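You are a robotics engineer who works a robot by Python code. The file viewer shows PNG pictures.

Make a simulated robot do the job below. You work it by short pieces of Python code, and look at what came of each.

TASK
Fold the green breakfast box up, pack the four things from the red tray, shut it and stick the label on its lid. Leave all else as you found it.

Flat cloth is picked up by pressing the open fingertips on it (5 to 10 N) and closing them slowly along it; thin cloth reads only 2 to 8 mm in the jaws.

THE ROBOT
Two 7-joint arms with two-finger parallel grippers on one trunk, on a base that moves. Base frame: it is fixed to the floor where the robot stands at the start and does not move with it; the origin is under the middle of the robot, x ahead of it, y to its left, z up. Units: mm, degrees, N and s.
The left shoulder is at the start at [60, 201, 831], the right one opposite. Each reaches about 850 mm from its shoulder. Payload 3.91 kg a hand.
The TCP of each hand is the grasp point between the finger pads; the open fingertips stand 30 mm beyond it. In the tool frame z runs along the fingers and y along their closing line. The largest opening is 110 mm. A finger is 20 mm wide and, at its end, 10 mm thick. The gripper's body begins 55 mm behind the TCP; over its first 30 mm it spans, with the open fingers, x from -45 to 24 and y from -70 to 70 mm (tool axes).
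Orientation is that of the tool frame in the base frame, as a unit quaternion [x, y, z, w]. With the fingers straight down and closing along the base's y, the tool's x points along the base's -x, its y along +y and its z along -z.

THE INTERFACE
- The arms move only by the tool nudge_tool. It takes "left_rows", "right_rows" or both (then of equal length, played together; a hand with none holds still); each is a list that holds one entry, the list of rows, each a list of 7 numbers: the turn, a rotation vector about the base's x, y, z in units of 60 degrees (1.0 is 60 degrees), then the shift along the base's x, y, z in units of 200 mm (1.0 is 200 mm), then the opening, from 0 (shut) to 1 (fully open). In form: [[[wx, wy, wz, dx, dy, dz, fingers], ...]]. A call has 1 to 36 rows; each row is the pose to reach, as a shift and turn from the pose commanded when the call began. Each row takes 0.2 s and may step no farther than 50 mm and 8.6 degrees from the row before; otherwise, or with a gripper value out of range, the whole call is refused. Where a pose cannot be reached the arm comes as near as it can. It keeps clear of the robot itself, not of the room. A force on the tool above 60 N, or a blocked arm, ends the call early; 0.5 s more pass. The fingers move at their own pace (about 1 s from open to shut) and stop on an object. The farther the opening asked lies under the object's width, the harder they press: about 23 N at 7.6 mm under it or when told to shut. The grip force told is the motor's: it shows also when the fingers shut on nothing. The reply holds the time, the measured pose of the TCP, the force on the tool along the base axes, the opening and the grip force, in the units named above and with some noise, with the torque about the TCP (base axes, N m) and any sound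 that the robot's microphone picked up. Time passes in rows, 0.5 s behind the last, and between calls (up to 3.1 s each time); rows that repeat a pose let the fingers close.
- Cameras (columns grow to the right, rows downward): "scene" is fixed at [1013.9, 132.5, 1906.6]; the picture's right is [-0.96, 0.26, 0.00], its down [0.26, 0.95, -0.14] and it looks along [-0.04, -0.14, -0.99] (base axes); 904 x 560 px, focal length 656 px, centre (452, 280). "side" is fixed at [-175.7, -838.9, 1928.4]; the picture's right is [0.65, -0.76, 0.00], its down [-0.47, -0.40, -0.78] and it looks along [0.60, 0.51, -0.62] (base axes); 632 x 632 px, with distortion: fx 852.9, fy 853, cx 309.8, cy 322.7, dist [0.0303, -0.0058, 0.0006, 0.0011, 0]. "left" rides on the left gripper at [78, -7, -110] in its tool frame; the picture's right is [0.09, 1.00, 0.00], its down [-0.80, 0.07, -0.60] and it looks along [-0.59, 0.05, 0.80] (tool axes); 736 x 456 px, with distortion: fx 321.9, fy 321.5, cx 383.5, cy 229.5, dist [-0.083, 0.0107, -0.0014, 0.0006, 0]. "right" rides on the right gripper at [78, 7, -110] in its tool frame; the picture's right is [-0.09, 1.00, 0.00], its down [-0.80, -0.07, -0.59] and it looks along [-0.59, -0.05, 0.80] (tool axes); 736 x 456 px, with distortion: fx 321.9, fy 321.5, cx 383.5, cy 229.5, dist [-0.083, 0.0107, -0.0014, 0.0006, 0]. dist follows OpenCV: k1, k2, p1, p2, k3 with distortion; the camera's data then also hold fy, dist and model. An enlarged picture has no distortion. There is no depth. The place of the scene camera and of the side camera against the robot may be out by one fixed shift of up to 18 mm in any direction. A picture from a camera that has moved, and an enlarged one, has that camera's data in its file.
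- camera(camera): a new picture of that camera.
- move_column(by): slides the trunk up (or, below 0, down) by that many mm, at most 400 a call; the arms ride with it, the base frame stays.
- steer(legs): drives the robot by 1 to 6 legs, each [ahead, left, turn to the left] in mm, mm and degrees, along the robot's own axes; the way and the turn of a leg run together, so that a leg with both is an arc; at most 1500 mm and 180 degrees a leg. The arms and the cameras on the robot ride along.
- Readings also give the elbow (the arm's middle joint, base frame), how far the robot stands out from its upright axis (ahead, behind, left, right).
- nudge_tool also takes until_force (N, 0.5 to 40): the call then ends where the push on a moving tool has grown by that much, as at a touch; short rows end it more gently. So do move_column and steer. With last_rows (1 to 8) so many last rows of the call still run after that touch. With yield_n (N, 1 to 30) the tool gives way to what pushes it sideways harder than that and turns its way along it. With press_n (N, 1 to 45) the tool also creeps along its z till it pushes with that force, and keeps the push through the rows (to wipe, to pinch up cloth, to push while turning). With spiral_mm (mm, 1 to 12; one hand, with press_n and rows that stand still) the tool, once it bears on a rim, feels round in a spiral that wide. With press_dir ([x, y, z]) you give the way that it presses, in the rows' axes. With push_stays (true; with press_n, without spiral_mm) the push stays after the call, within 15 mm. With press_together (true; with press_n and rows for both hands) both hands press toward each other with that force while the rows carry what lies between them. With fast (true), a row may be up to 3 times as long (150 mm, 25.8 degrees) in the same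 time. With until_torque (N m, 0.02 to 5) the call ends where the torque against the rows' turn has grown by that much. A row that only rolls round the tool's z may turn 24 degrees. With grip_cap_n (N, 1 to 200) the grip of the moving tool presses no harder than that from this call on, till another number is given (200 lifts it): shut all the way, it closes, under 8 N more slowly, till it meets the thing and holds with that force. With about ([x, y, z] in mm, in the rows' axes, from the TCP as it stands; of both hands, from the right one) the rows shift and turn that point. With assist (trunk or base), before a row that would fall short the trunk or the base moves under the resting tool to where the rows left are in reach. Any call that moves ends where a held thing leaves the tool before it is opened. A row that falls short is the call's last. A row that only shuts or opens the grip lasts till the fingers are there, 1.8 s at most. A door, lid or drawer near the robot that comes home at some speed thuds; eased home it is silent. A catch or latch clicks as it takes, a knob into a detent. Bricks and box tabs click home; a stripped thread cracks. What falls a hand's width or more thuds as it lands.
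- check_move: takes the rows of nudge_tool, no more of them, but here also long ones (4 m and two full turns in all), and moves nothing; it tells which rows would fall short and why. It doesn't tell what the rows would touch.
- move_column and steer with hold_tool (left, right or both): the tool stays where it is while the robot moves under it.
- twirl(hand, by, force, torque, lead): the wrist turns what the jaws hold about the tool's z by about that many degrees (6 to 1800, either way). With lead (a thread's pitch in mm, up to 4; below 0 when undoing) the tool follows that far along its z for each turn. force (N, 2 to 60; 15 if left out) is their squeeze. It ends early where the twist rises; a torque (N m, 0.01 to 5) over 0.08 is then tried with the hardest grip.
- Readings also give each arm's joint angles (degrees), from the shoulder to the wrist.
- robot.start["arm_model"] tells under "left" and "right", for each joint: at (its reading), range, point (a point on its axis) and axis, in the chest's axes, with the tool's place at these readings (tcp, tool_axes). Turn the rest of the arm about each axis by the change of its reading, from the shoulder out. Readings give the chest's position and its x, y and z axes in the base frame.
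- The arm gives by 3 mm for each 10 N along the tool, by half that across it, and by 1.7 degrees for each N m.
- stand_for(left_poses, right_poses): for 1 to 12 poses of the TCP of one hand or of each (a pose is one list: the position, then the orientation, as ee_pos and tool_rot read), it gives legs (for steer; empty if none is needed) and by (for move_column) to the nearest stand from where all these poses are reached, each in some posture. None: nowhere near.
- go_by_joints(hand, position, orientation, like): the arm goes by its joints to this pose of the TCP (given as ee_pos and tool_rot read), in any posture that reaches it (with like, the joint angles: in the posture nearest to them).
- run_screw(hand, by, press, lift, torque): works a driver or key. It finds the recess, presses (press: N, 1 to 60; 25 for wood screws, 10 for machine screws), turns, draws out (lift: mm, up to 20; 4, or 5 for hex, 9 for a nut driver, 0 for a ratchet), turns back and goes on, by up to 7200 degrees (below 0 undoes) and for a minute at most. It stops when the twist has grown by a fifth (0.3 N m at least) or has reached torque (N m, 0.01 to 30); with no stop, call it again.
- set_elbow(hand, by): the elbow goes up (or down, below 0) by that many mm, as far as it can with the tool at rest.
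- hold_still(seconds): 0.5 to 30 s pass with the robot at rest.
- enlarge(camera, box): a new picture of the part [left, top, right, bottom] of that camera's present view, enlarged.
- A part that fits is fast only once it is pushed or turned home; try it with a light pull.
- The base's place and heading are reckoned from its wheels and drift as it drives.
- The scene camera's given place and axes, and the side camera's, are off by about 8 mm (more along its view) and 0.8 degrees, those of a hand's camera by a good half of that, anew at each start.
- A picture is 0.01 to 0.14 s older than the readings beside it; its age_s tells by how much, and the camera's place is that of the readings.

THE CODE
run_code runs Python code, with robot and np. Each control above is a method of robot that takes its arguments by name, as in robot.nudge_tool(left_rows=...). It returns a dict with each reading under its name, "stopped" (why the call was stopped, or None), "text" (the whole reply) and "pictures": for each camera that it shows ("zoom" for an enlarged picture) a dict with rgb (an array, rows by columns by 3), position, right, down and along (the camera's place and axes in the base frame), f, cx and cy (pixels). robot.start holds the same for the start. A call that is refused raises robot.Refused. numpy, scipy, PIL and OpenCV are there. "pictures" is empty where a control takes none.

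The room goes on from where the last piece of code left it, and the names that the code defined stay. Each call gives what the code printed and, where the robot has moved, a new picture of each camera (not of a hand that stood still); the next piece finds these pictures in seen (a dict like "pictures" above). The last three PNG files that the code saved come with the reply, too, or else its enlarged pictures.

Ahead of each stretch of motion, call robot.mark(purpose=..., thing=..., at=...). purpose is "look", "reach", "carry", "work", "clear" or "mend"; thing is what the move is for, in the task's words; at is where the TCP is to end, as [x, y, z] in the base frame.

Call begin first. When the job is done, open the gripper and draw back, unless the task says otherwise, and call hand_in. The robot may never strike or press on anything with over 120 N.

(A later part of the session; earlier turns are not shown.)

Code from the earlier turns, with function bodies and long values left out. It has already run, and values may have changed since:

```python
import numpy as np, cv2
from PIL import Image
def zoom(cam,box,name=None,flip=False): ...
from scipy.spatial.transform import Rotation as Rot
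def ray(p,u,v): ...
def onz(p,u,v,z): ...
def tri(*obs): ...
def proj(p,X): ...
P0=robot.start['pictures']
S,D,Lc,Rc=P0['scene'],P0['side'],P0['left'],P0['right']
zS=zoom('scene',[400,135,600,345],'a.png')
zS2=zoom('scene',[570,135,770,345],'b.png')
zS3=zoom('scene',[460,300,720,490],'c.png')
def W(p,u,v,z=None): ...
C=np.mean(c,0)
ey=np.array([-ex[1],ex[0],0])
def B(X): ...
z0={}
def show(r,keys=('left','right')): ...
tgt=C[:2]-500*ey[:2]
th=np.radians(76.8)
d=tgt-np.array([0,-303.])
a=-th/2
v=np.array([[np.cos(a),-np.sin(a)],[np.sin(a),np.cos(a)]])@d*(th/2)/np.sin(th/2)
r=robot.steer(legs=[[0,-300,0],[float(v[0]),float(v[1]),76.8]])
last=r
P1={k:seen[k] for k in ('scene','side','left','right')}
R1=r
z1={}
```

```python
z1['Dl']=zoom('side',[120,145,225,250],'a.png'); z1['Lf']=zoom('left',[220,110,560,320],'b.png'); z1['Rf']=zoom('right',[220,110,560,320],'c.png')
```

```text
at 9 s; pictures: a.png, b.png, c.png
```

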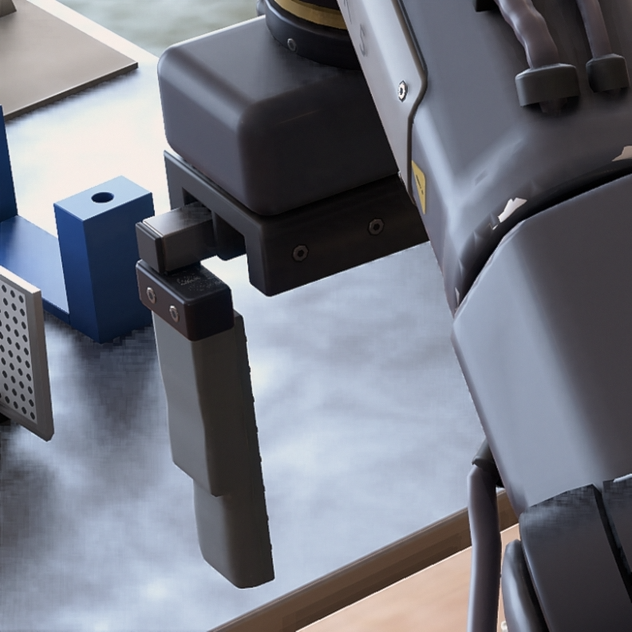

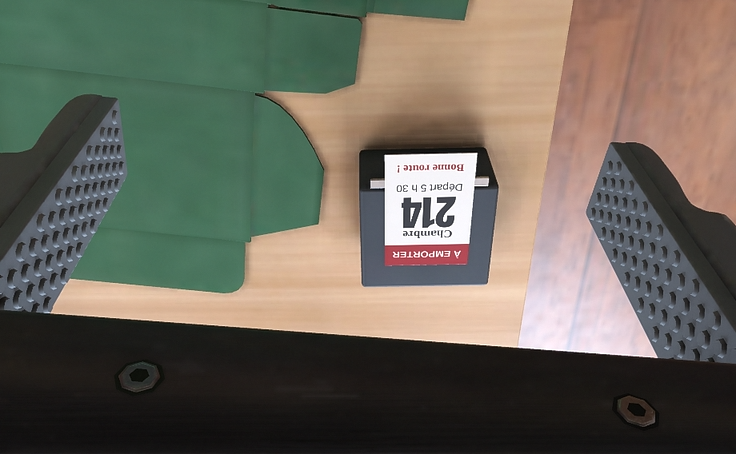

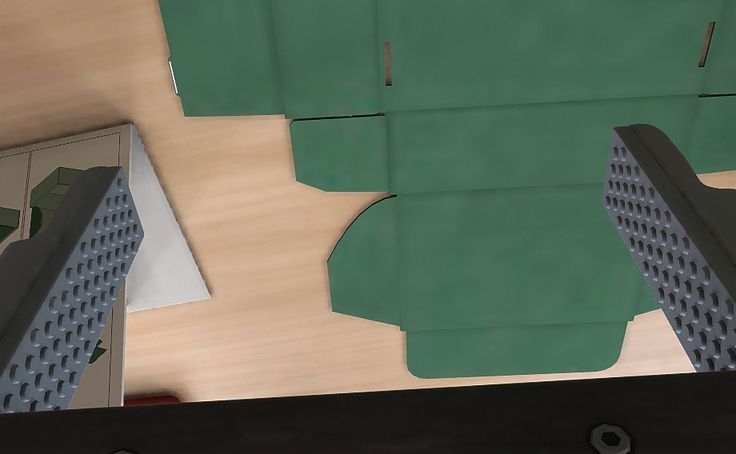

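```python
from scipy.optimize import least_squares
from scipy import ndimage as ndi
def gmask(rgb):
    a=rgb.astype(float); a=cv2.GaussianBlur(a,(0,0),0.7)
    return (a[...,1]-a[...,0])/(a.sum(2)+30)
z1['Sall']=zoom('scene',[390,130,790,490]); z1['Rall']=zoom('right',[270,0,690,300]); z1['Lall']=zoom('left',[70,0,470,250])
z1['D1']=zoom('side',[130,270,340,480]); z1['D2']=zoom('side',[280,270,450,440])
def sdf(p):
    g=cv2.resize(gmask(p['rgb']),None,fx=3,fy=3,interpolation=cv2.INTER_CUBIC); m=g>0.02
    lab,n=ndi.label(m); m=lab==np.argmax(np.bincount(lab.ravel())[1:])+1
    return (ndi.distance_transform_edt(~m)-ndi.distance_transform_edt(m))/3,m
def edgepts(p,step=6):
    a=p['rgb'].astype(float); g=gmask(p['rgb']); m=(g>0.02).astype(np.uint8)
    lab,n=ndi.label(m); cnt=np.bincount(lab.ravel()); m=((cnt[lab]>3000)&(lab>0)).astype(np.uint8)
    wood=((a[...,0]-a[...,2])>18)&(g<-0.02)
    near=ndi.maximum_filter(wood,7)
    cs,_=cv2.findContours(m,cv2.RETR_LIST,cv2.CHAIN_APPROX_NONE)
    pts=np.concatenate([c[:,0] for c in cs if len(c)>100]); H,Wd=m.shape
    ok=near[pts[:,1],pts[:,0]]&(pts[:,0]>3)&(pts[:,0]<Wd-4)&(pts[:,1]>3)&(pts[:,1]<H-4)
    return pts[ok][::step].astype(float)
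def tool(r,h): return np.array(r[h+'_ee_pos'],float),Rot.from_quat(r[h+'_tool_rot']).as_matrix()
def adj(p,e,Rt=None,od=None):
    q=dict(p); dp=e[:3]; dr=np.radians(e[3:6])
    if Rt is not None: dp=Rt@dp; dr=Rt@dr
    M=Rot.from_rotvec(dr).as_matrix()
    q['position']=np.array(p['position'])+dp
    for k in('right','down','along'): q[k]=M@np.array(p[k])
    if od is not None:
        M=Rot.from_euler('z',od[2],degrees=True).as_matrix(); q['position']=M@(q['position']-C)+C+[od[0],od[1],0]
        for k in('right','down','along'): q[k]=M@q[k]
    return q
def rays(p,uv):
    uv=np.atleast_2d(np.array(uv,float)); fy=p.get('fy',p['f'])
    if p.get('dist') is not None:
        K=np.array([[p['f'],0,p['cx']],[0,fy,p['cy']],[0,0,1]]); xy=cv2.undistortPointsIter(uv[:,None],K,np.array(p['dist'],float),None,None,(3,50,1e-9))[:,0]
    else: xy=(uv-[p['cx'],p['cy']])/[p['f'],fy]
    return xy[:,:1]*p['right']+xy[:,1:]*p['down']+p['along']
def onzs(p,uv,z):
    d=rays(p,uv); return p['position']+d*((z-p['position'][2])/d[:,2:])
SD,SM=sdf(z1['Sall'])
views=[('right',z1['Rall'],R1,0),('left',z1['Lall'],R1,0),('side',z1['D1'],R1,0),('side',z1['D2'],R1,0),('left',z0['Lblank'],robot.start,1),('right',z0['Rblank'],robot.start,1),('left',P0['left'],robot.start,1)]
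EP=[edgepts(v[1],8) for v in views]; print([len(e) for e in EP])
def LM(n,g):
    k=n[0]
    if k=='c': return np.array([n[1]*g[0],n[2]*55,g[1]])
    if k=='s': return np.array([n[1]*g[2],np.sign(n[2])*(g[3] if abs(n[2])==2 else g[4]),g[5]])
    if k=='m': return np.array([n[1]*g[6],n[2]*g[7],g[8]])
OB=[('left',z1['Lf'],'left',R1,0,[(('c',1,-1),117,99),(('c',-1,-1),127,171),(('c',1,1),612,142),(('c',-1,1),586,212),(('s',1,-1),138,376),(('s',1,1),636,410)]),
('right',z1['Rf'],'right',R1,0,[(('c',1,-1),121,168),(('c',-1,-1),144,235),(('c',1,1),614,128),(('c',-1,1),604,202),(('s',1,1),610,438)]),
('left',P1['left'],'left',R1,0,[(('s',1,-2),185,277),(('s',1,2),602,305)]),('right',P1['right'],'right',R1,0,[(('s',1,-2),187,329),(('s',1,-1),273,327),(('s',1,2),599,307)]),
('scene',z1['Sr'],'right',R1,0,[(('c',-1,-1),126,431),(('c',-1,1),669,399),(('s',-1,-2),200,314),(('s',-1,-1),315,307),(('s',-1,1),596,290),(('s',-1,2),711,284)]),
('scene',z1['Sl'],'left',R1,0,[(('c',-1,1),312,486),(('s',-1,2),644,388),(('s',-1,1),759,381),(('m',1,1),434,275),(('m',-1,1),441,333)]),
('side',z1['Dr'],'right',R1,0,[(('s',1,2),220,270),(('s',1,1),275,248),(('s',1,-1),407,196),(('s',1,-2),461,174),(('c',-1,-1),386,410),(('c',1,-1),429,432),(('c',1,1),147,552),(('m',-1,1),79,306),(('m',1,1),105,321)]),
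('side',z1['Dl'],'left',R1,0,[(('s',1,2),300,253),(('s',1,1),376,227),(('c',1,1),273,579),(('m',-1,1),151,295),(('m',1,1),174,313)]),
('side',z0['Dlabel'],'left',robot.start,1,[(('c',1,1),195,124),(('c',-1,1),237,103),(('m',1,-1),406,86),(('m',-1,-1),431,72)])]
IDX={'scene':0,'side':6,'left':12,'right':18}
def camx(x,c,p,r,st):
    e=x[IDX[c]:IDX[c]+6]
    if c in('left','right'): return adj(p,e,tool(r,c)[1],x[24:27] if st else None)
    return adj(p,e)
g0=np.array([10,30,24,44,24,-62,6,69,-46.])
def res(x,verbose=False):
    out=[]; Sx=camx(x,'scene',z1['Sall'],None,0); g=x[28:37]
    for (c,p,r,st),e in zip(views,EP):
        X=onzs(camx(x,c,p,r,st),e,x[27]); uv=proj(Sx,X)
        d=(ndi.map_coordinates(SD,[(uv[:,1]+.5)*3-.5,(uv[:,0]+.5)*3-.5],order=1,mode='nearest'))*1.07+0.3
        out.append(d/1.5)
        if verbose: print(c,st,np.median(d),np.median(abs(d)))
    for c,p,h,r,st,ob in OB:
        t,Rm=tool(r,h); X=np.array([t+Rm@LM(n,g) for n,_,_ in ob])
        if st: X=(X-C)@Rot.from_euler('z',x[26],degrees=True).as_matrix().T+C+[x[24],x[25],0]
        q=camx(x,c,p,r,st); d=(proj(q,X)-[o[1:] for o in ob])*np.linalg.norm(X-q['position'],axis=1)[:,None]/q['f']
        out.append(d.ravel()/(0.3 if c==h else 0.8))
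        if verbose: print(c,h,d.ravel())
    out+= [x[0:3]/10,x[3:6]/.8,x[6:9]/10,x[9:12]/.8,x[12:15]/3,x[15:18]/.4,x[18:21]/3,x[21:24]/.4,x[24:27]/[15,15,1.5],(g-g0)/[.7,.7,1,10,10,10,5,5,10]]
    return np.concatenate(out)
x0=np.zeros(37);x0[27]=809;x0[28:]=g0
s=least_squares(res,x0,loss='soft_l1',f_scale=3); s=least_squares(res,s.x,loss='cauchy',f_scale=1.5); XC=s.x
res(XC,True); print(np.round(XC[:24].reshape(4,6),2).tolist(),XC[24:]); print(np.sqrt(np.diag(np.linalg.inv(s.jac.T@s.jac))))
Image.fromarray(z1['Rall']['rgb']).save('a.png')
```

```text
[184, 171, 192, 147, 142, 140, 117]
right 0 -0.02910968931004901 0.568446114088314
left 0 -0.10386205399062726 0.4325910611946241
side 0 -0.06690554854597203 0.340003200284433
side 0 -0.3018541583595464 0.9655740486423583
left 1 -0.11524396038625698 0.35598536369786365
right 1 0.5306720860434239 0.6174157407481474
left 1 -0.2684534628325805 0.7816144860650016
left left [ 0.3  0.4  0.2  1.3 -0.8 -0.  -0.5  0.1  0.   0.2 -0.1 -0. ]
right right [ 0.1 -0.1  0.1  0.2 -0.7 -0.3 -1.  -0.4 -0.   0. ]
left left [ 0.   0.2 -0.1 -0.2]
right right [-0.1  0.3 -0.3  0.1  0.1 -0.3]
scene right [ 0.3 -1.1 -0.9 -1.4  0.5  0.3  0.5  0.3  0.3  0.2  0.3 -0. ]
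scene left [135.5  -8.7 117.1  -5.9  63.7  -2.6 185.7 -10.7 185.7 -11. ]
side right [ 0.1  0.4  0.2  0.4 -0.   0.3 -0.4  0.6 -0.8 -1.8 -0.7 -0.9  0.8 -0.9  0.1  0.4 -0.1  0.4]
side left [ 0.5  0.3  0.3  0.2  1.3 -0.9 -0.2  0.  -0.2  0.1]
side left [-0.6  0.2 -0.7 -1.1 -0.6 -0.1 -0.6 -0.4]
[[4.6, -15.43, -9.25, 0.94, -0.14, -0.51], [-3.14, 0.54, -0.5, -0.18, 0.09, -0.41], [-4.3, -0.67, 1.43, 0.33, -0.05, -0.12], [2.54, -2.68, 5.14, 0.1, -0.28, 0.2]] [  4.    1.8  -0.3 800.7   9.5  29.8  23.3  45.6  25.1 -63.1   5.4  71.9 -48.4]
[0.8 1.2 1.  0.1 0.1 0.1 1.3 1.4 1.3 0.  0.  0.1 0.3 0.2 0.8 0.  0.  0.1 0.3 0.2 0.8 0.  0.  0.1 0.4 0.6 0.1 0.9 0.2 0.7 0.4 0.3 0.2 0.8 0.5 0.6 0.9]
at 9 s; pictures: a.png
```

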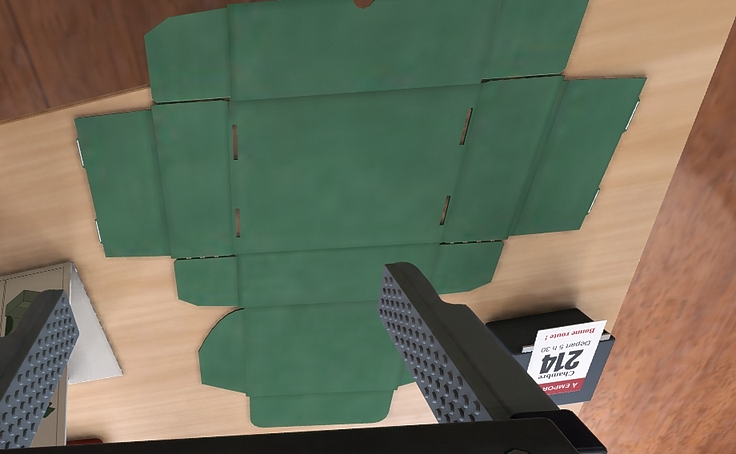

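```python
OB[5]=('scene',z1['Sl'],'left',R1,0,[(('c',-1,-1),312,486),(('s',-1,-2),644,388),(('s',-1,-1),759,381),(('m',1,-1),434,275),(('m',-1,-1),441,333)])
s=least_squares(res,XC,loss='soft_l1',f_scale=2); s=least_squares(res,s.x,loss='cauchy',f_scale=1.5); XC=s.x
res(XC,True); print(np.round(XC[:24].reshape(4,6),2).tolist(),XC[24:])
def cal(c,p,r=None): return camx(XC,c,p,r if r is not None else last,0)
Z=XC[27]
zSc,zS2c,zS3c=[cal('scene',p) for p in (zS,zS2,zS3)]
c=[W(zSc,461,152),W(zS2c,402,138),W(zS2c,421,396),W(zSc,473,410)]
Cb=np.mean(c,0); e=(c[0]-c[1]+c[3]-c[2]); yaw=np.degrees(np.arctan2(e[1],e[0])); print(Cb,yaw)
def setbox(c,y):
    global BC,BYAW,BR
    BC=np.array(c,float);BYAW=y;BR=Rot.from_euler('z',y,degrees=True).as_matrix()
def Bf(X): return (np.array(X,float)-BC)@BR
def Wf(b): return BC+np.array(b,float)@BR.T
setbox(Cb,yaw)
for n,p,pts in [('floor',zSc,[(461,152),(473,410),(851,138),(872,396)]),('front',zSc,[(458,35),(842,22),(634,30),(666,29),(650,44)]),('ear',zSc,[(458,39),(373,46),(336,64),(338,149),(458,146)]),('side',zSc,[(337,153),(346,415),(330,160),(339,410),(209,168),(216,410),(205,199),(206,241),(209,336),(210,379)]),('slots',zSc,[(467,184),(474,184),(476,237),(473,321),(482,375)]),('backear',zSc,[(352,419),(353,509),(392,527),(478,529),(481,535),(868,520)]),
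 ('side2',zS2c,[(523,131),(546,392),(535,137),(553,385),(652,137),(674,378),(660,167),(676,346),(391,171),(398,171),(401,223),(402,307),(412,361)]),
 ('lid',zS3c,[(219,103),(659,89),(232,104),(647,90),(246,400),(669,384),(255,401),(660,386),(300,531),(630,519),(116,238),(121,348),(243,386),(217,111),(185,130),(150,176),(778,212),(787,322),(669,371)])]:
    print(n,[tuple(np.round(Bf(W(p,*q))[:2],1).tolist()) for q in pts])
Sc=cal('scene',S); Dc=cal('side',D)
print('table',[Bf(W(Sc,*q,Z-3)) for q in [(768,129),(97,248),(868,526)]])
print('card',[Bf(W(Sc,*q,Z-3)) for q in [(386,292),(404,405),(153,453),(139,337)]])
print('card top',[(Bf(a),b) for a,b in(tri((Sc,385,385),(Dc,360.5,161.5)),tri((Sc,53,448),(Dc,471,110)))])
print('robot',Bf([624.6,-492.6,0]))
```

```text
right 0 -0.08352712330398654 0.5635716508004402
left 0 -0.12839320146528943 0.41883231353204564
side 0 -0.05914313525589934 0.3406177761619805
side 0 -0.30669697899045606 0.9451281411158212
left 1 -0.11081842412850512 0.3130467693111327
right 1 0.5100197716799051 0.585579266624222
left 1 -0.24925936552990796 0.8160794713485544
left left [ 0.4  0.3  0.3  1.3 -0.8 -0.1 -0.4  0.  -0.   0.2 -0.1 -0. ]
right right [ 0.2 -0.   0.2  0.2 -0.8 -0.3 -1.1 -0.4 -0.1 -0. ]
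left left [-0.   0.2 -0.1 -0.2]
right right [-0.1  0.3 -0.3  0.1  0.1 -0.3]
scene right [ 0.1 -1.2 -1.2 -1.6  0.1 -0.1  0.1 -0.1  0.1 -0.2  0.1 -0.5]
scene left [ 1.4 -0.8  0.3  0.4  0.3  0.3 -0.3  0.1 -0.  -0. ]
side right [-0.1  0.5  0.   0.4 -0.1  0.3 -0.5  0.5 -0.8 -1.8 -0.7 -0.9  0.9 -0.9  0.   0.2 -0.2  0.3]
side left [ 0.6  0.4  0.4  0.3  1.5 -0.8 -0.2 -0.  -0.1  0.1]
side left [-0.8  0.3 -0.8 -1.  -0.6 -0.2 -0.6 -0.5]
[[4.59, -14.21, -8.9, 0.87, -0.16, -0.56], [-4.39, 1.46, -0.69, -0.17, 0.07, -0.47], [-4.23, -0.64, 1.38, 0.33, -0.08, -0.08], [2.62, -2.59, 5.04, 0.11, -0.28, 0.25]] [  4.    2.   -0.4 800.7   9.5  29.8  23.2  45.8  25.2 -63.    5.5  72.1 -48.6]
[749.3 -26.  800.7] -13.777071378319757
floor [(127.1, -83.6), (127.1, 83.6), (-124.5, -83.9), (-125.5, 83.7)]
front [(125.5, -161.5), (-124.4, -161.3), (11.1, -160.8), (-9.8, -160.7), (1.2, -151.0)]
ear [(125.6, -158.8), (180.9, -156.1), (205.3, -144.9), (206.1, -88.4), (128.8, -87.6)]
side [(206.9, -85.8), (207.4, 83.9), (211.5, -81.3), (211.7, 80.6), (289.4, -78.8), (289.3, 77.8), (292.6, -58.6), (292.7, -31.1), (292.4, 30.4), (292.6, 57.9)]
slots [(124.2, -62.4), (119.7, -62.2), (120.0, -27.6), (124.5, 26.7), (120.4, 61.5)]
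backear [(203.7, 86.6), (205.3, 143.3), (181.3, 155.4), (127.5, 158.6), (125.8, 162.4), (-117.1, 161.8)]
side2 [(-205.7, -85.6), (-206.2, 84.1), (-213.1, -81.4), (-211.0, 79.8), (-288.5, -78.7), (-288.0, 78.1), (-291.8, -58.8), (-291.2, 57.7), (-118.6, -62.3), (-123.1, -62.1), (-122.5, -28.0), (-119.1, 26.4), (-122.9, 61.3)]
lid [(125.7, 161.3), (-124.1, 162.3), (118.3, 162.1), (-117.2, 162.7), (118.4, 326.3), (-117.2, 326.1), (113.5, 327.0), (-112.1, 327.0), (92.1, 397.9), (-90.1, 398.1), (187.0, 234.7), (186.7, 295.4), (119.7, 318.6), (127.0, 165.8), (145.6, 175.8), (166.5, 200.9), (-185.8, 233.7), (-185.7, 294.6), (-117.8, 319.0)]
table [array([-339.5, -180.5,   -3. ]), array([822. , -11.4,  -3. ]), array([-436.8,  489.6,   -3. ])]
card [array([332.7,  81.4,  -3. ]), array([307.3, 270.1,  -3. ]), array([719.7, 332.6,  -3. ]), array([747.1, 142.3,  -3. ])]
card top [(array([318.1, 220.9, 283.7]), array([11.4, 11.4])), (array([726.1, 290.8, 261.6]), array([0.7, 0.7]))]
robot [ -10.  -482.9 -800.7]
at 9 s; pictures: none, as the robot has not moved
```

```python
from scipy.spatial.transform import Slerp
def unit(v): v=np.array(v,float); return v/np.linalg.norm(v)
def ori(z,x):
    z=unit(z);x=np.array(x,float);x=unit(x-z*(x@z)); return np.stack([x,np.cross(z,x),z],1)
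sd=lambda a:np.sin(np.radians(a)); cd=lambda a:np.cos(np.radians(a))
def RX(a): return Rot.from_euler('x',a,degrees=True).as_matrix()
def RY(a): return Rot.from_euler('y',a,degrees=True).as_matrix()
def RZ(a): return Rot.from_euler('z',a,degrees=True).as_matrix()
DOWN=ori([0,0,-1],[0,-1,0])
def P(tip,Rb,op,off=(0,0,30)):
    """pose with the tool point off at box-frame place tip; op in mm"""
    Rw=BR@Rb; return (Wf(tip)-Rw@np.array(off,float),Rw,float(op))
CMD={}
def sync(h,r=None,op=None):
    r=r or last; t,Rm=tool(r,h); CMD[h]=(t,Rm,CMD[h][2] if op is None else op)
sync('left',op=110);sync('right',op=110)
def interp(a,b,t):
    dr=Rot.from_matrix(b[1]@a[1].T).as_rotvec()
    return (a[0]+(b[0]-a[0])*t,Rot.from_rotvec(dr*t).as_matrix()@a[1],a[2]+(b[2]-a[2])*t)
def cost(a,b,v,w): return max(np.linalg.norm(b[0]-a[0])/v,np.degrees(Rot.from_matrix(b[1]@a[1].T).magnitude())/w)
def path(start,wps,v=40,w=7.5,n=None):
    """even rows along the waypoints"""
    pts=[start]+list(wps); cs=np.array([max(cost(a,b,v,w),abs(a[2]-b[2])/60,1e-6) for a,b in zip(pts,pts[1:])]); cum=np.r_[0,np.cumsum(cs)]
    N=max(1,int(np.ceil(cum[-1]-1e-6)),n or 0); out=[]
    for s in np.linspace(0,cum[-1],N+1)[1:]:
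        i=min(np.searchsorted(cum,s,side='left')-1,len(cs)-1); out.append(interp(pts[i],pts[i+1],(s-cum[i])/cs[i]))
    return out
def rows(h,ps):
    t0,R0,_=CMD[h]
    return [[(np.r_[np.degrees(Rot.from_matrix(R@R0.T).as_rotvec())/60,(t-t0)/200,np.clip(o/110,0,1)]).tolist() for t,R,o in ps]]
def chk(L=None,R=None):
    kw={}; n=max(len(L or []),len(R or []))
    for h,p in(('left',L),('right',R)):
        if p: kw[h+'_rows']=rows(h,list(p)+[p[-1]]*(n-len(p)))
    print(robot.check_move(**kw)['text'])
LOG=[]
def play(L=None,R=None,quiet=False,**kw):
    global last
    n=max(len(L or []),len(R or [])); seq={h:list(p)+[p[-1]]*(n-len(p)) for h,p in(('left',L),('right',R)) if p}
    for i in range(0,n,36):
        a={h+'_rows':rows(h,p[i:i+36]) for h,p in seq.items()}
        r=robot.nudge_tool(**a,**kw); last=r; LOG.append(r)
        extra={k:v for k,v in r.items() if k not in R1 or k=='cut short'}
        for h,p in seq.items():
            CMD[h]=p[i:i+36][-1]
            if r['stopped'] or 'press_n' in kw or 'yield_n' in kw or np.linalg.norm(CMD[h][0]-r[h+'_ee_pos'])>12: sync(h)
        if not quiet or r['stopped']: st(r); 
        if extra: print('  ',extra)
        if r['stopped']: break
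    return r
def tip(h,r=None,off=(0,0,30)):
    t,Rm=tool(r or last,h); return Bf(t+Rm@np.array(off,float))
def st(r=None):
    r=r or last; print('t=%.1f stopped=%s'%(r['time_s'],r['stopped']))
    for h in('left','right'):
        print('  ',h[0],'tip',tip(h,r),'F',np.array(r[h+'_wrist_force'])@BR,'T',np.round(np.array(r[h+'_ft_torque'])@BR,2).tolist(),'op %.1f gf %.1f'%(r[h+'_opening'],r[h+'_finger_force']),np.round(r[h+'_joint angles']).astype(int).tolist())
def mark(p,thing,pose): robot.mark(purpose=p,thing=thing,at=[float(a) for a in pose[0]])
st()
Lh=P([-65,0,15],DOWN,80)
for tilt in(15,25):
    Rr=RX(tilt)@DOWN
    print(Rr[:,2]); chk([Lh,Lh,Lh],[P([90,-175,40],Rr,0),P([90,-160,-25],Rr,0),P([90,-65,50],Rr,0)])
```

```text
t=8.9 stopped=None
   l tip [-189.5  -10.9  431.6] F [-0.   0.1  0.5] T [0.0, 0.02, 0.0] op 109.9 gf 0.1 [-23, 26, 0, 51, -20, 110, 17]
   r tip [139.3 -69.  375.4] F [-0.7  0.   0.7] T [-0.03, 0.01, -0.04] op 110.1 gf 0.1 [-19, 13, 6, 79, -20, 96, 24]
[ 0.   0.3 -1. ]
every row is in reach
[ 0.   0.4 -0.9]
right hand would fall short: row 2 (row 2: the arm would meet the robot's body; short by 36.0 mm and 0.0 degrees; another posture of the arm reaches the last pose; with assist the robot looks for a place from which the rows are in reach)
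at 9 s; pictures: scene, side
```

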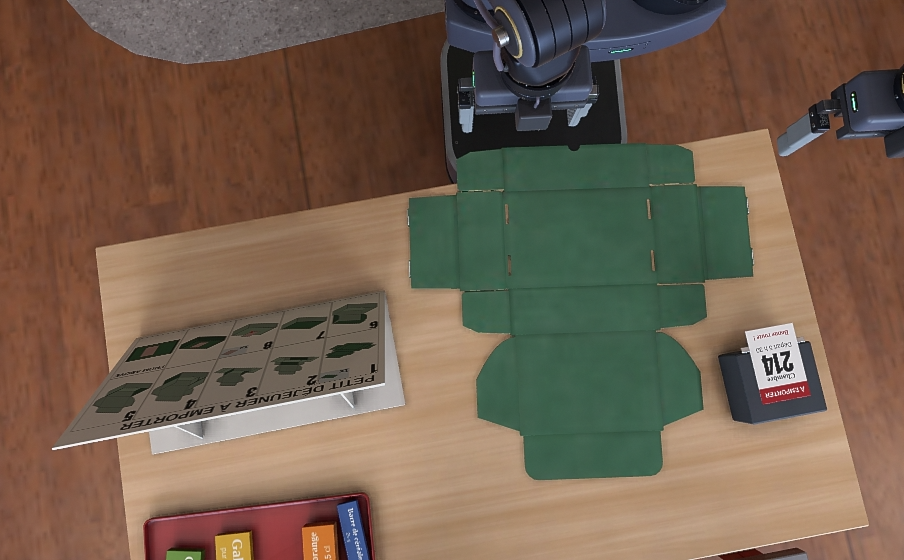

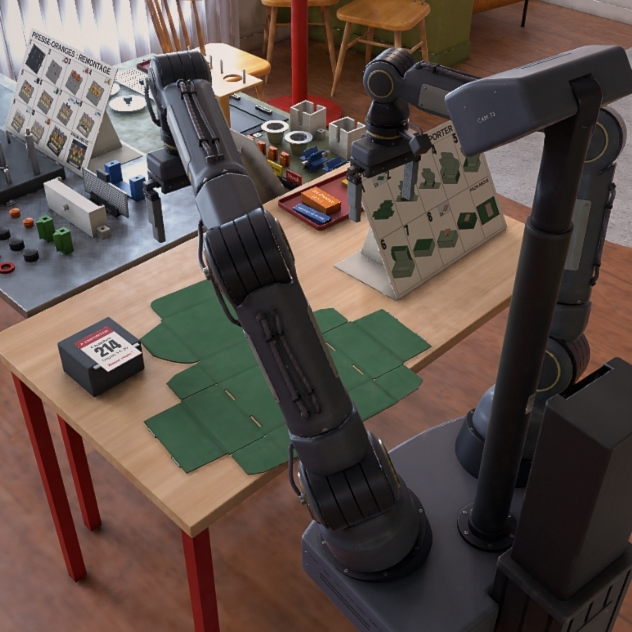

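```python
Rr=RX(19)@DOWN
def edgehook(th,depth=28,gap=0.,bx=90,Rr=Rr,rad=77.5):
    # tip pose such that the finger's leading side passes the wall's free edge, depth mm up the finger
    E=np.array([bx,-84-rad*cd(th),rad*sd(th)-3*cd(th)])
    return P(E+[0,-gap,0],Rr,0,off=(-10,0,30-depth))
Lp=path(CMD['left'],[P([-65,0,10],DOWN,80)],v=40)
Rp=path(CMD['right'],[P([90,-178,60],Rr,0)],v=40,n=len(Lp))
chk(Lp+[Lp[-1]]*2,Rp+[edgehook(0,gap=3),edgehook(60)])
mark('reach','green breakfast box',Lp[-1])
play(Lp,Rp);
```

```text
right hand would fall short: row 12 (row 12: the arm would meet the robot's body; short by 24.0 mm and 0.0 degrees; another posture of the arm reaches the last pose; with assist the robot looks for a place from which the rows are in reach)
t=12.4 stopped=None
   l tip [-64.2  -3.9  11.9] F [ 0.2 -0.9 -0.6] T [0.0, -0.02, -0.02] op 79.8 gf 0.1 [-22, 55, -4, 92, -23, 43, 36]
   r tip [  90.5 -180.2   60.4] F [ 0.3 -0.8 -0.1] T [0.0, -0.01, -0.03] op 0.1 gf 17.1 [-37, 27, -7, 146, -91, 24, 118]
   {"left joints allow a turn about the tool's z of": [230.0, -190.0], "right joints allow a turn about the tool's z of": [50.0, -290.0]}
at 12 s; pictures: scene, right, left, side
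```

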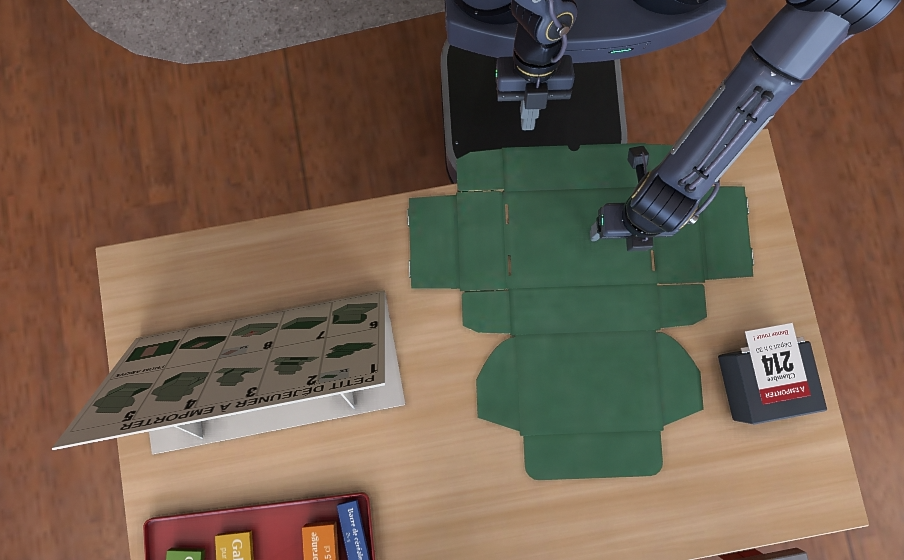

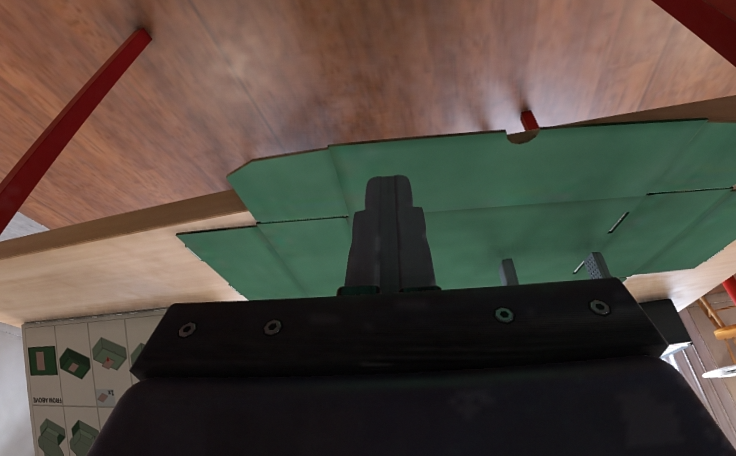

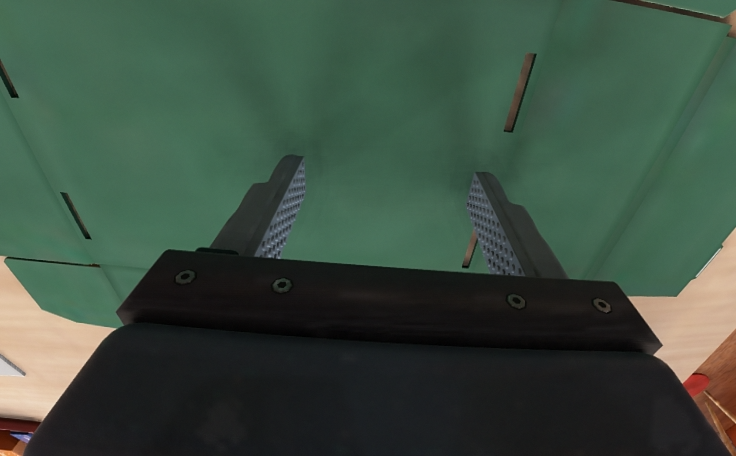

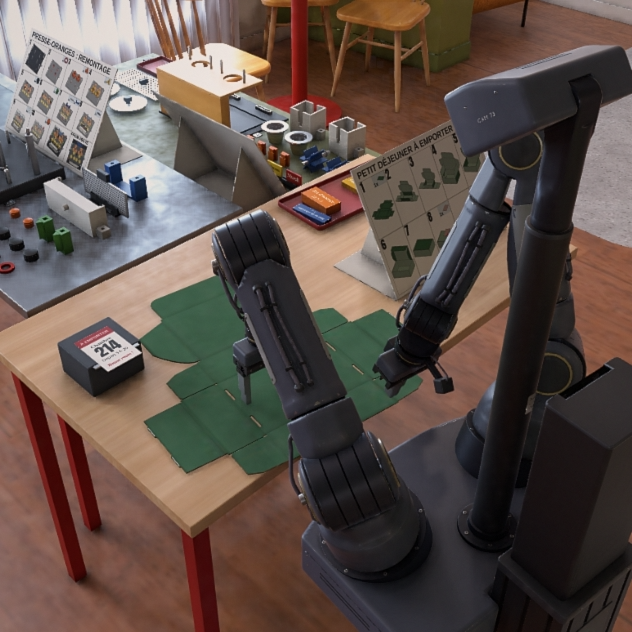

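```python
print(last['text'])
print(R1['chest position'],last['chest position'])
for h in('left','right'):
    t,Rm=tool(R1,h); print(h,Rm.T@(P1[h]['position']-t))
    t,Rm=tool(last,h); print(h,Rm.T@(seen[h]['position']-t))
    t,Rm=tool(robot.start,h); print(h,Rm.T@(P0[h]['position']-t))
Lq=cal('left',seen['left']);Rq=cal('right',seen['right'])
for zz in (Z,Z+3):
  print([Bf(onz(Lq,*q,zz)) for q in [(526,53),(536,54),(505,131),(512,132),(61,192),(92,238),(19,96),(463,267)]])
  print([Bf(onz(Rq,*q,zz)) for q in [(328,146),(505,131),(539,128),(708,120),(227,176)]])
print('LR tri', Bf(tri((Lq,531,54),(Rq,626,212))[0]),Bf(tri((Lq,508,131),(Rq,611,233))[0]))
```

```text
time_s: 12.4
left_ee_pos: [686.0, -14.4, 842.6]
left_tool_rot: [-0.618, 0.786, 0.0, -0.001]
left_wrist_force: [0.0, -0.9, -0.6]
left_ft_torque: [0.0, -0.02, -0.02]
left_opening: 79.8
left_finger_force: 0.1
left_joint angles: [-22.1, 54.8, -3.9, 91.5, -23.2, 43.1, 36.3]
left_elbow: [523.5, -151.2, 1279.0]
right_ee_pos: [792.0, -232.1, 889.5]
right_tool_rot: [-0.609, 0.776, 0.103, 0.13]
right_wrist_force: [0.1, -0.8, -0.1]
right_ft_torque: [0.0, -0.01, -0.03]
right_opening: 0.1
right_finger_force: 17.1
right_joint angles: [-36.6, 27.3, -6.6, 146.1, -90.8, 24.0, 118.5]
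right_elbow: [875.3, -363.8, 1375.0]
left joints allow a turn about the tool's z of: [230.0, -190.0]
right joints allow a turn about the tool's z of: [50.0, -290.0]
trunk travel left (down, up): [-503.0, 87.0]
robot x, y, heading: [624.4, -492.7, 77.8]
stands out: [543.0, 287.0, 293.0, 298.0]
chest position: [624.0, -495.4, 1058.0]
chest axes: [[0.209, 0.9779, -0.0018], [-0.9779, 0.209, 0.0002], [0.0006, 0.0017, 1.0]]
[623.6, -495.6, 1058.0] [624.0, -495.4, 1058.0]
left [  78.1   -7.3 -110.6]
left [  77.7   -6.8 -110.8]
left [  78.5   -8.2 -110.2]
right [  77.     7.5 -110.9]
right [  78.2    9.1 -110.3]
right [  77.8    8.4 -110.4]
[array([-117.8,  -65. ,    0. ]), array([-122.3,  -65.2,    0. ]), array([-118.8,  -30.4,    0. ]), array([-122.3,  -30.3,    0. ]), array([126. ,  25.1,   0. ]), array([121.5,  59.1,   0. ]), array([121.8, -30.3,   0. ]), array([-119.3,   59. ,    0. ])]
[array([ 127.7, -163.3,    0. ]), array([  14.3, -163.5,    0. ]), array([  -7.4, -164. ,    0. ]), array([-123.5, -162.6,    0. ]), array([ 206. , -145.4,    0. ])]
[array([-116.6,  -65.2,    3. ]), array([-121. ,  -65.4,    3. ]), array([-117.5,  -31.3,    3. ]), array([-121. ,  -31.2,    3. ]), array([122.4,  23.1,   3. ]), array([118. ,  56.4,   3. ]), array([118.3, -31.2,   3. ]), array([-118. ,   56.3,    3. ])]
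[array([ 126.9, -165.9,    3. ]), array([  15.6, -166. ,    3. ]), array([  -5.7, -166.5,    3. ]), array([-119.7, -165.2,    3. ]), array([ 203.8, -148.3,    3. ])]
LR tri [-118.3  -64.5    1.8] [-119.1  -31.4    2.7]
at 12 s; pictures: none, as the robot has not moved
```

```python
setbox(Wf([1.3,-2.3,0]),BYAW)
for yw,tl in((90,30),(90,25),(90,20)):
    Rr=RX(tl)@RZ(yw)@DOWN; print(yw,tl,Rr.round(2).tolist())
    def edgehook(th,depth=22,gap=0.,bx=90,rad=77.5):
        E=np.array([bx,-84-rad*cd(th),rad*sd(th)-3*cd(th)])
        return P(E+[0,-gap,0],Rr,0,off=(0,10,30-depth))
    chk(None,path(CMD['right'],[P([90,-178,20],Rr,0),edgehook(0,gap=4)]+[edgehook(a) for a in(20,40,60,80,100,120)]))
```

```text
90 30 [[1.0, -0.0, 0.0], [-0.0, -0.87, 0.5], [-0.0, -0.5, -0.87]]
every row is in reach
90 25 [[1.0, -0.0, 0.0], [-0.0, -0.91, 0.42], [-0.0, -0.42, -0.91]]
every row is in reach
90 20 [[1.0, -0.0, 0.0], [-0.0, -0.94, 0.34], [-0.0, -0.34, -0.94]]
every row is in reach
at 12 s; pictures: scene, side
```

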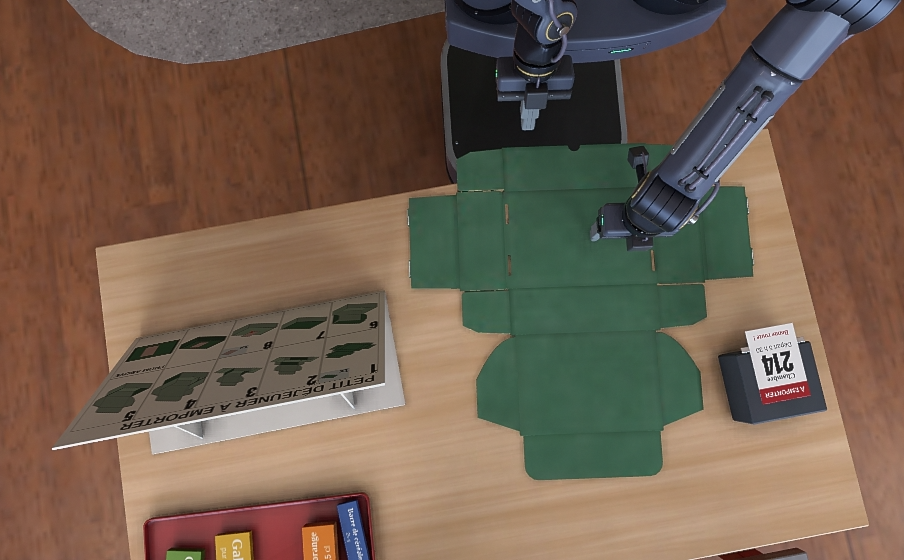

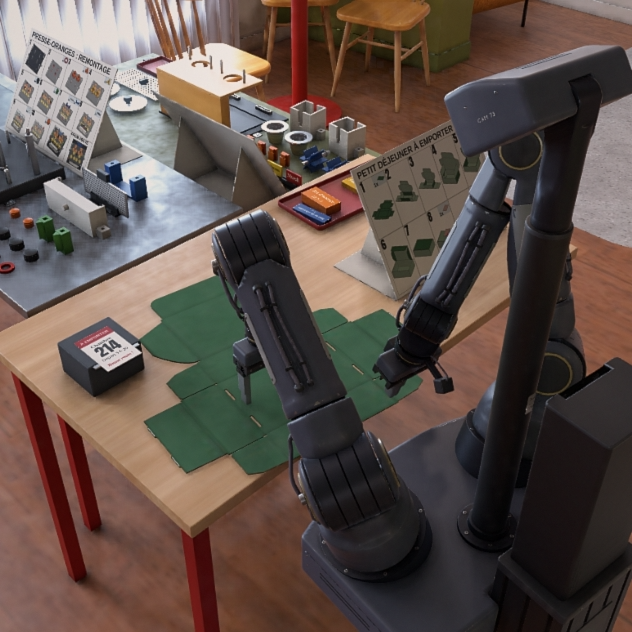

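```python
mark('work','green breakfast box floor',P([-65,0,0],DOWN,80))
r=play([P([-65,2,4],DOWN,80)]*5,None,press_n=12,push_stays=True); print(r['text'][-400:])
Rr=RX(30)@RZ(90)@DOWN
def fw(th,gap=0.,bx=90):
    if th<=60:
        E=np.array([bx,-84-77.5*cd(th)-3*sd(th),77.5*sd(th)-3*cd(th)])
        return P(E+[0,-gap,0],Rr,0,off=(0,-10,30-21))
    E=np.array([bx,-84-56.5*cd(th)-3*sd(th),56.5*sd(th)-3*cd(th)])
    return P(E+[0,-gap,0],Rr,0,off=(0,-10,30))
mark('reach','front wall of the box',fw(0,3))
play(None,path(CMD['right'],[P([90,-180,15],Rr,0),fw(-3,5)],v=25));
print(robot.hold_still(seconds=0.5)['right_wrist_force'])
```

```text
t=13.7 stopped=None
   l tip [-64.7  -1.1   1.8] F [-1.6 -2.6 12.9] T [-0.05, -0.01, -0.02] op 79.7 gf 0.1 [-22, 56, -4, 91, -23, 42, 36]
   r tip [  89.2 -178.1   60.5] F [-0.2  0.1 -0.4] T [0.02, 0.01, 0.03] op 0.1 gf 16.8 [-36, 27, -7, 146, -91, 24, 118]
   {'left_mean force': [-2.32, -2.45, 12.26], 'left_still pressing with': 12, 'right_mean force': [0.1, -0.15, 0.32], "left joints allow a turn about the tool's z of": [230.0, -190.0]}
, 27.3, -6.7, 146.0, -90.7, 23.9, 118.2]
right_elbow: [870.5, -363.7, 1371.0]
left joints allow a turn about the tool's z of: [230.0, -190.0]
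trunk travel left (down, up): [-503.0, 87.0]
robot x, y, heading: [624.4, -492.7, 77.8]
stands out: [543.0, 287.0, 293.0, 298.0]
chest position: [622.6, -496.4, 1058.4]
chest axes: [[0.2089, 0.9779, -0.0009], [-0.9779, 0.2089, 0.0001], [0.0003, 0.0008, 1.0]]
t=16.9 stopped=None
   l tip [-64.7  -1.    1.8] F [-2.1 -1.2 10.8] T [-0.01, -0.03, -0.03] op 79.7 gf 0.0 [-22, 56, -4, 91, -23, 42, 36]
   r tip [  91.2 -165.4  -30.7] F [ 0.1  0.5 -0.8] T [0.0, -0.02, 0.01] op 0.1 gf 17.0 [-34, 61, -9, 147, -149, 50, 92]
   {'left_still pressing with': 12, "right joints allow a turn about the tool's z of": [20.0, -210.0]}
[-0.7, 0.0, -0.6]
at 17 s; pictures: scene, right, left, side
```

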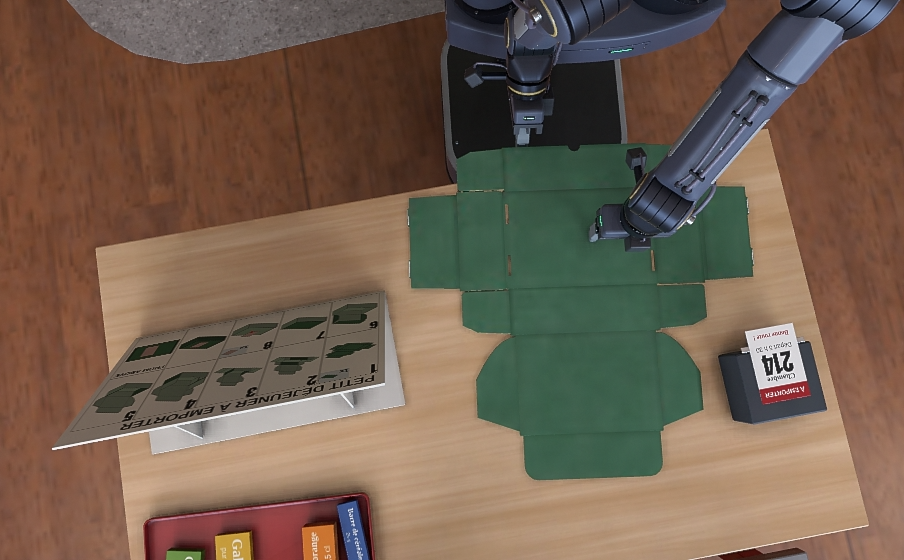

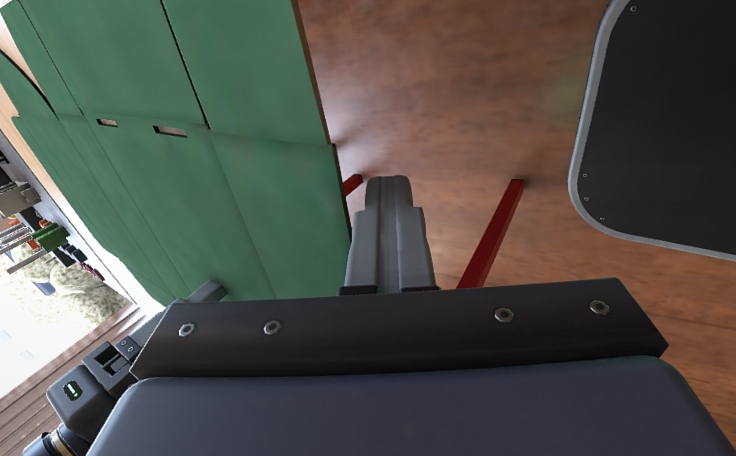

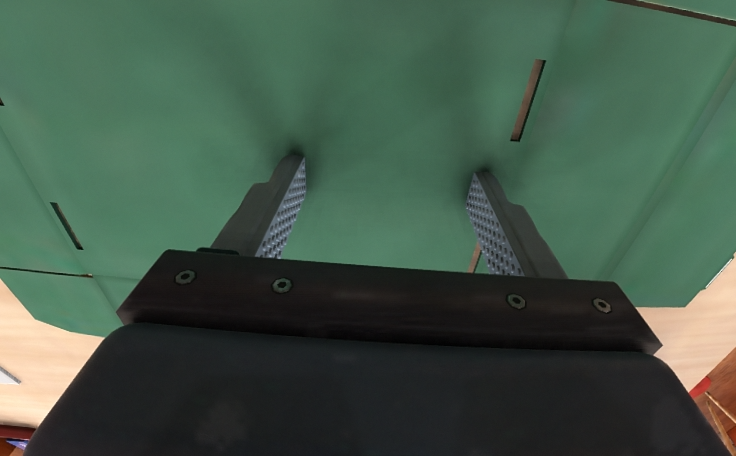

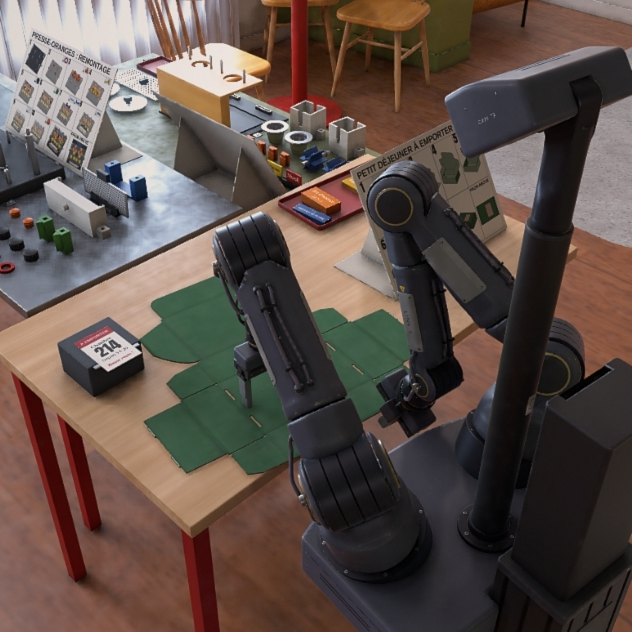

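```python
setbox(Wf([0,0,1.9]),BYAW)
mark('work','front wall of the box',fw(90))
p=path(CMD['right'],[fw(a) for a in range(0,91,5)],v=12)
play(None,p+[p[-1]]*3);
```

```text
t=20.0 stopped=None
   l tip [-65.2   0.4  -1.1] F [-1.6  2.3 11. ] T [0.03, 0.06, 0.14] op 80.1 gf 0.1 [-22, 56, -4, 91, -24, 42, 37]
   r tip [ 91.4 -98.3  52.4] F [ 2.4 -4.9  2.7] T [-0.06, -0.07, -0.07] op 0.1 gf 16.6 [-47, 38, -27, 140, -132, 20, 65]
   {'left_mean force': [-0.63, 2.43, 13.09], 'left_still pressing with': 12, 'right_mean force': [1.08, -5.26, 1.5], "right joints allow a turn about the tool's z of": [130.0, -270.0]}
at 20 s; pictures: scene, right, side
```

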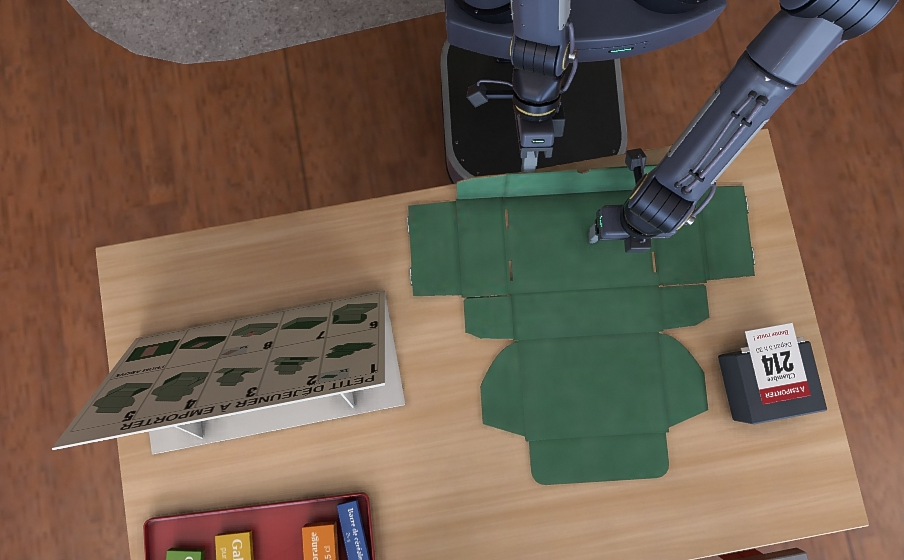

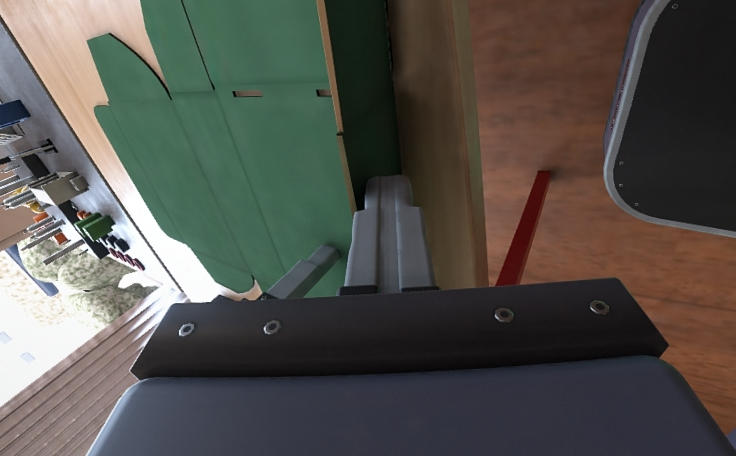

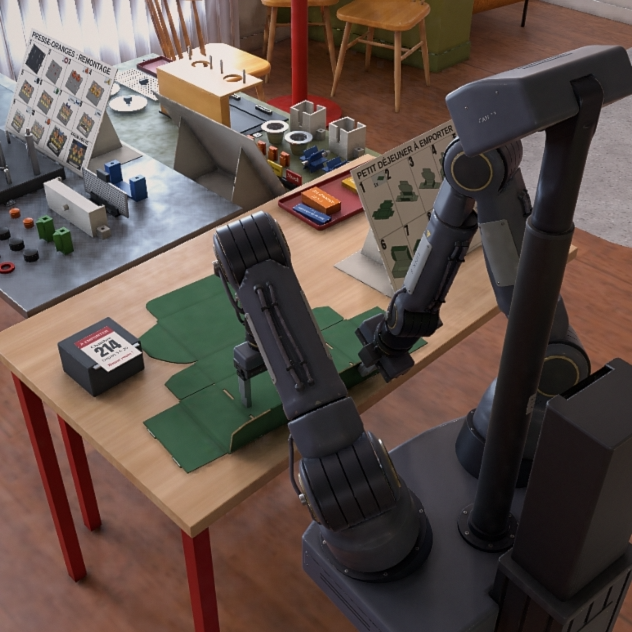

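```python
def mir(p,sx=1,sy=1): return [(x*sx,y*sy) for x,y in p]
ear=[(125.5,87.2),(205.5,87.8),(205.3,144),(181,155.8),(125.5,158.7)]
PAN={'floor':(None,None,None,[(-126.5,-84),(126.5,-84),(126.5,84),(-126.5,84)]),
 'front':('floor',(0,-84),(-1,0),[(-125,-84),(125,-84),(125,-161.5),(10.5,-161.5),(7,-154),(0,-151),(-7,-154),(-10.5,-161.5),(-125,-161.5)]),
 'back':('floor',(0,84),(1,0),[(-125,84),(125,84),(125,162),(-125,162)]),
 'lid':('back',(0,162),(1,0),[(-118,162),(118,162),(118,326.3),(-118,326.3)]),
 'tuck':('lid',(0,326.5),(1,0),[(-113,326.5),(113,326.5),(113,378),(107,392),(92,398),(-92,398),(-107,392),(-113,378)])}
for s,n in((1,'R'),(-1,'L')):
    PAN['ef'+n]=('front',(125.5*s,0),(0,-s),mir(ear,s,-1)); PAN['eb'+n]=('back',(125.5*s,0),(0,-s),mir(ear,s,1))
    PAN['out'+n]=('floor',(126.5*s,0),(0,-s),mir([(126.5,-85),(206.5,-85),(206.5,85),(126.5,85)],s))
    PAN['sp'+n]=('out'+n,(206.5*s,0),(0,-s),mir([(206.5,-81),(212,-81),(212,81),(206.5,81)],s))
    PAN['in'+n]=('sp'+n,(212*s,0),(0,-s),mir([(212,-81),(289,-78.3),(289,-60),(292.3,-58.5),(292.3,-31),(289,-29),(289,29),(292.3,31),(292.3,58.5),(289,60),(289,78.3),(212,81)],s))
    PAN['df'+n]=('lid',(119*s,0),(0,-s),mir([(119,165.8),(127,165.8),(145.6,175.8),(166.5,201),(186.5,234),(186.3,295),(119,319)],s))
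SLOTS=[mir([(119.5,27.2),(123.8,27.2),(123.8,62),(119.5,62)],a,b) for a in(1,-1) for b in(1,-1)]
ANG={k:0. for k in PAN if k!='floor'}; ANG.update(x=0.,y=0.,yaw=0.,z=0.,pitch=0.,roll=0.)
HZ=-1.5
def frames(A):
    F={'floor':(RZ(A['yaw'])@RX(A['pitch'])@RY(A['roll']),np.array([A['x'],A['y'],A['z']]))}
    for k,(par,h,ax,poly) in PAN.items():
        if par is None: continue
        a=A[k]
        if k[:2] in('sp','in'): a=A['in'+k[2]]/2
        M=Rot.from_rotvec(np.radians(a)*np.array([*ax,0.])).as_matrix(); h=np.array([*h,HZ]); Rp,tp=F[par]
        F[k]=(Rp@M,Rp@(h-M@h)+tp)
    return F
def bp(A,k,p,F=None):
    R_,t=(F or frames(A))[k]; p=np.array(p,float)
    if p.shape[-1]==2: p=np.concatenate([p,np.zeros(p.shape[:-1]+(1,))],-1)
    return p@R_.T+t
from matplotlib.path import Path as MP
```

```text
Traceback (most recent call last):
  File "code19", line 30, in <module>
    from matplotlib.path import Path as MP
ModuleNotFoundError: No module named 'matplotlib'
at 20 s; pictures: none, as the robot has not moved
```

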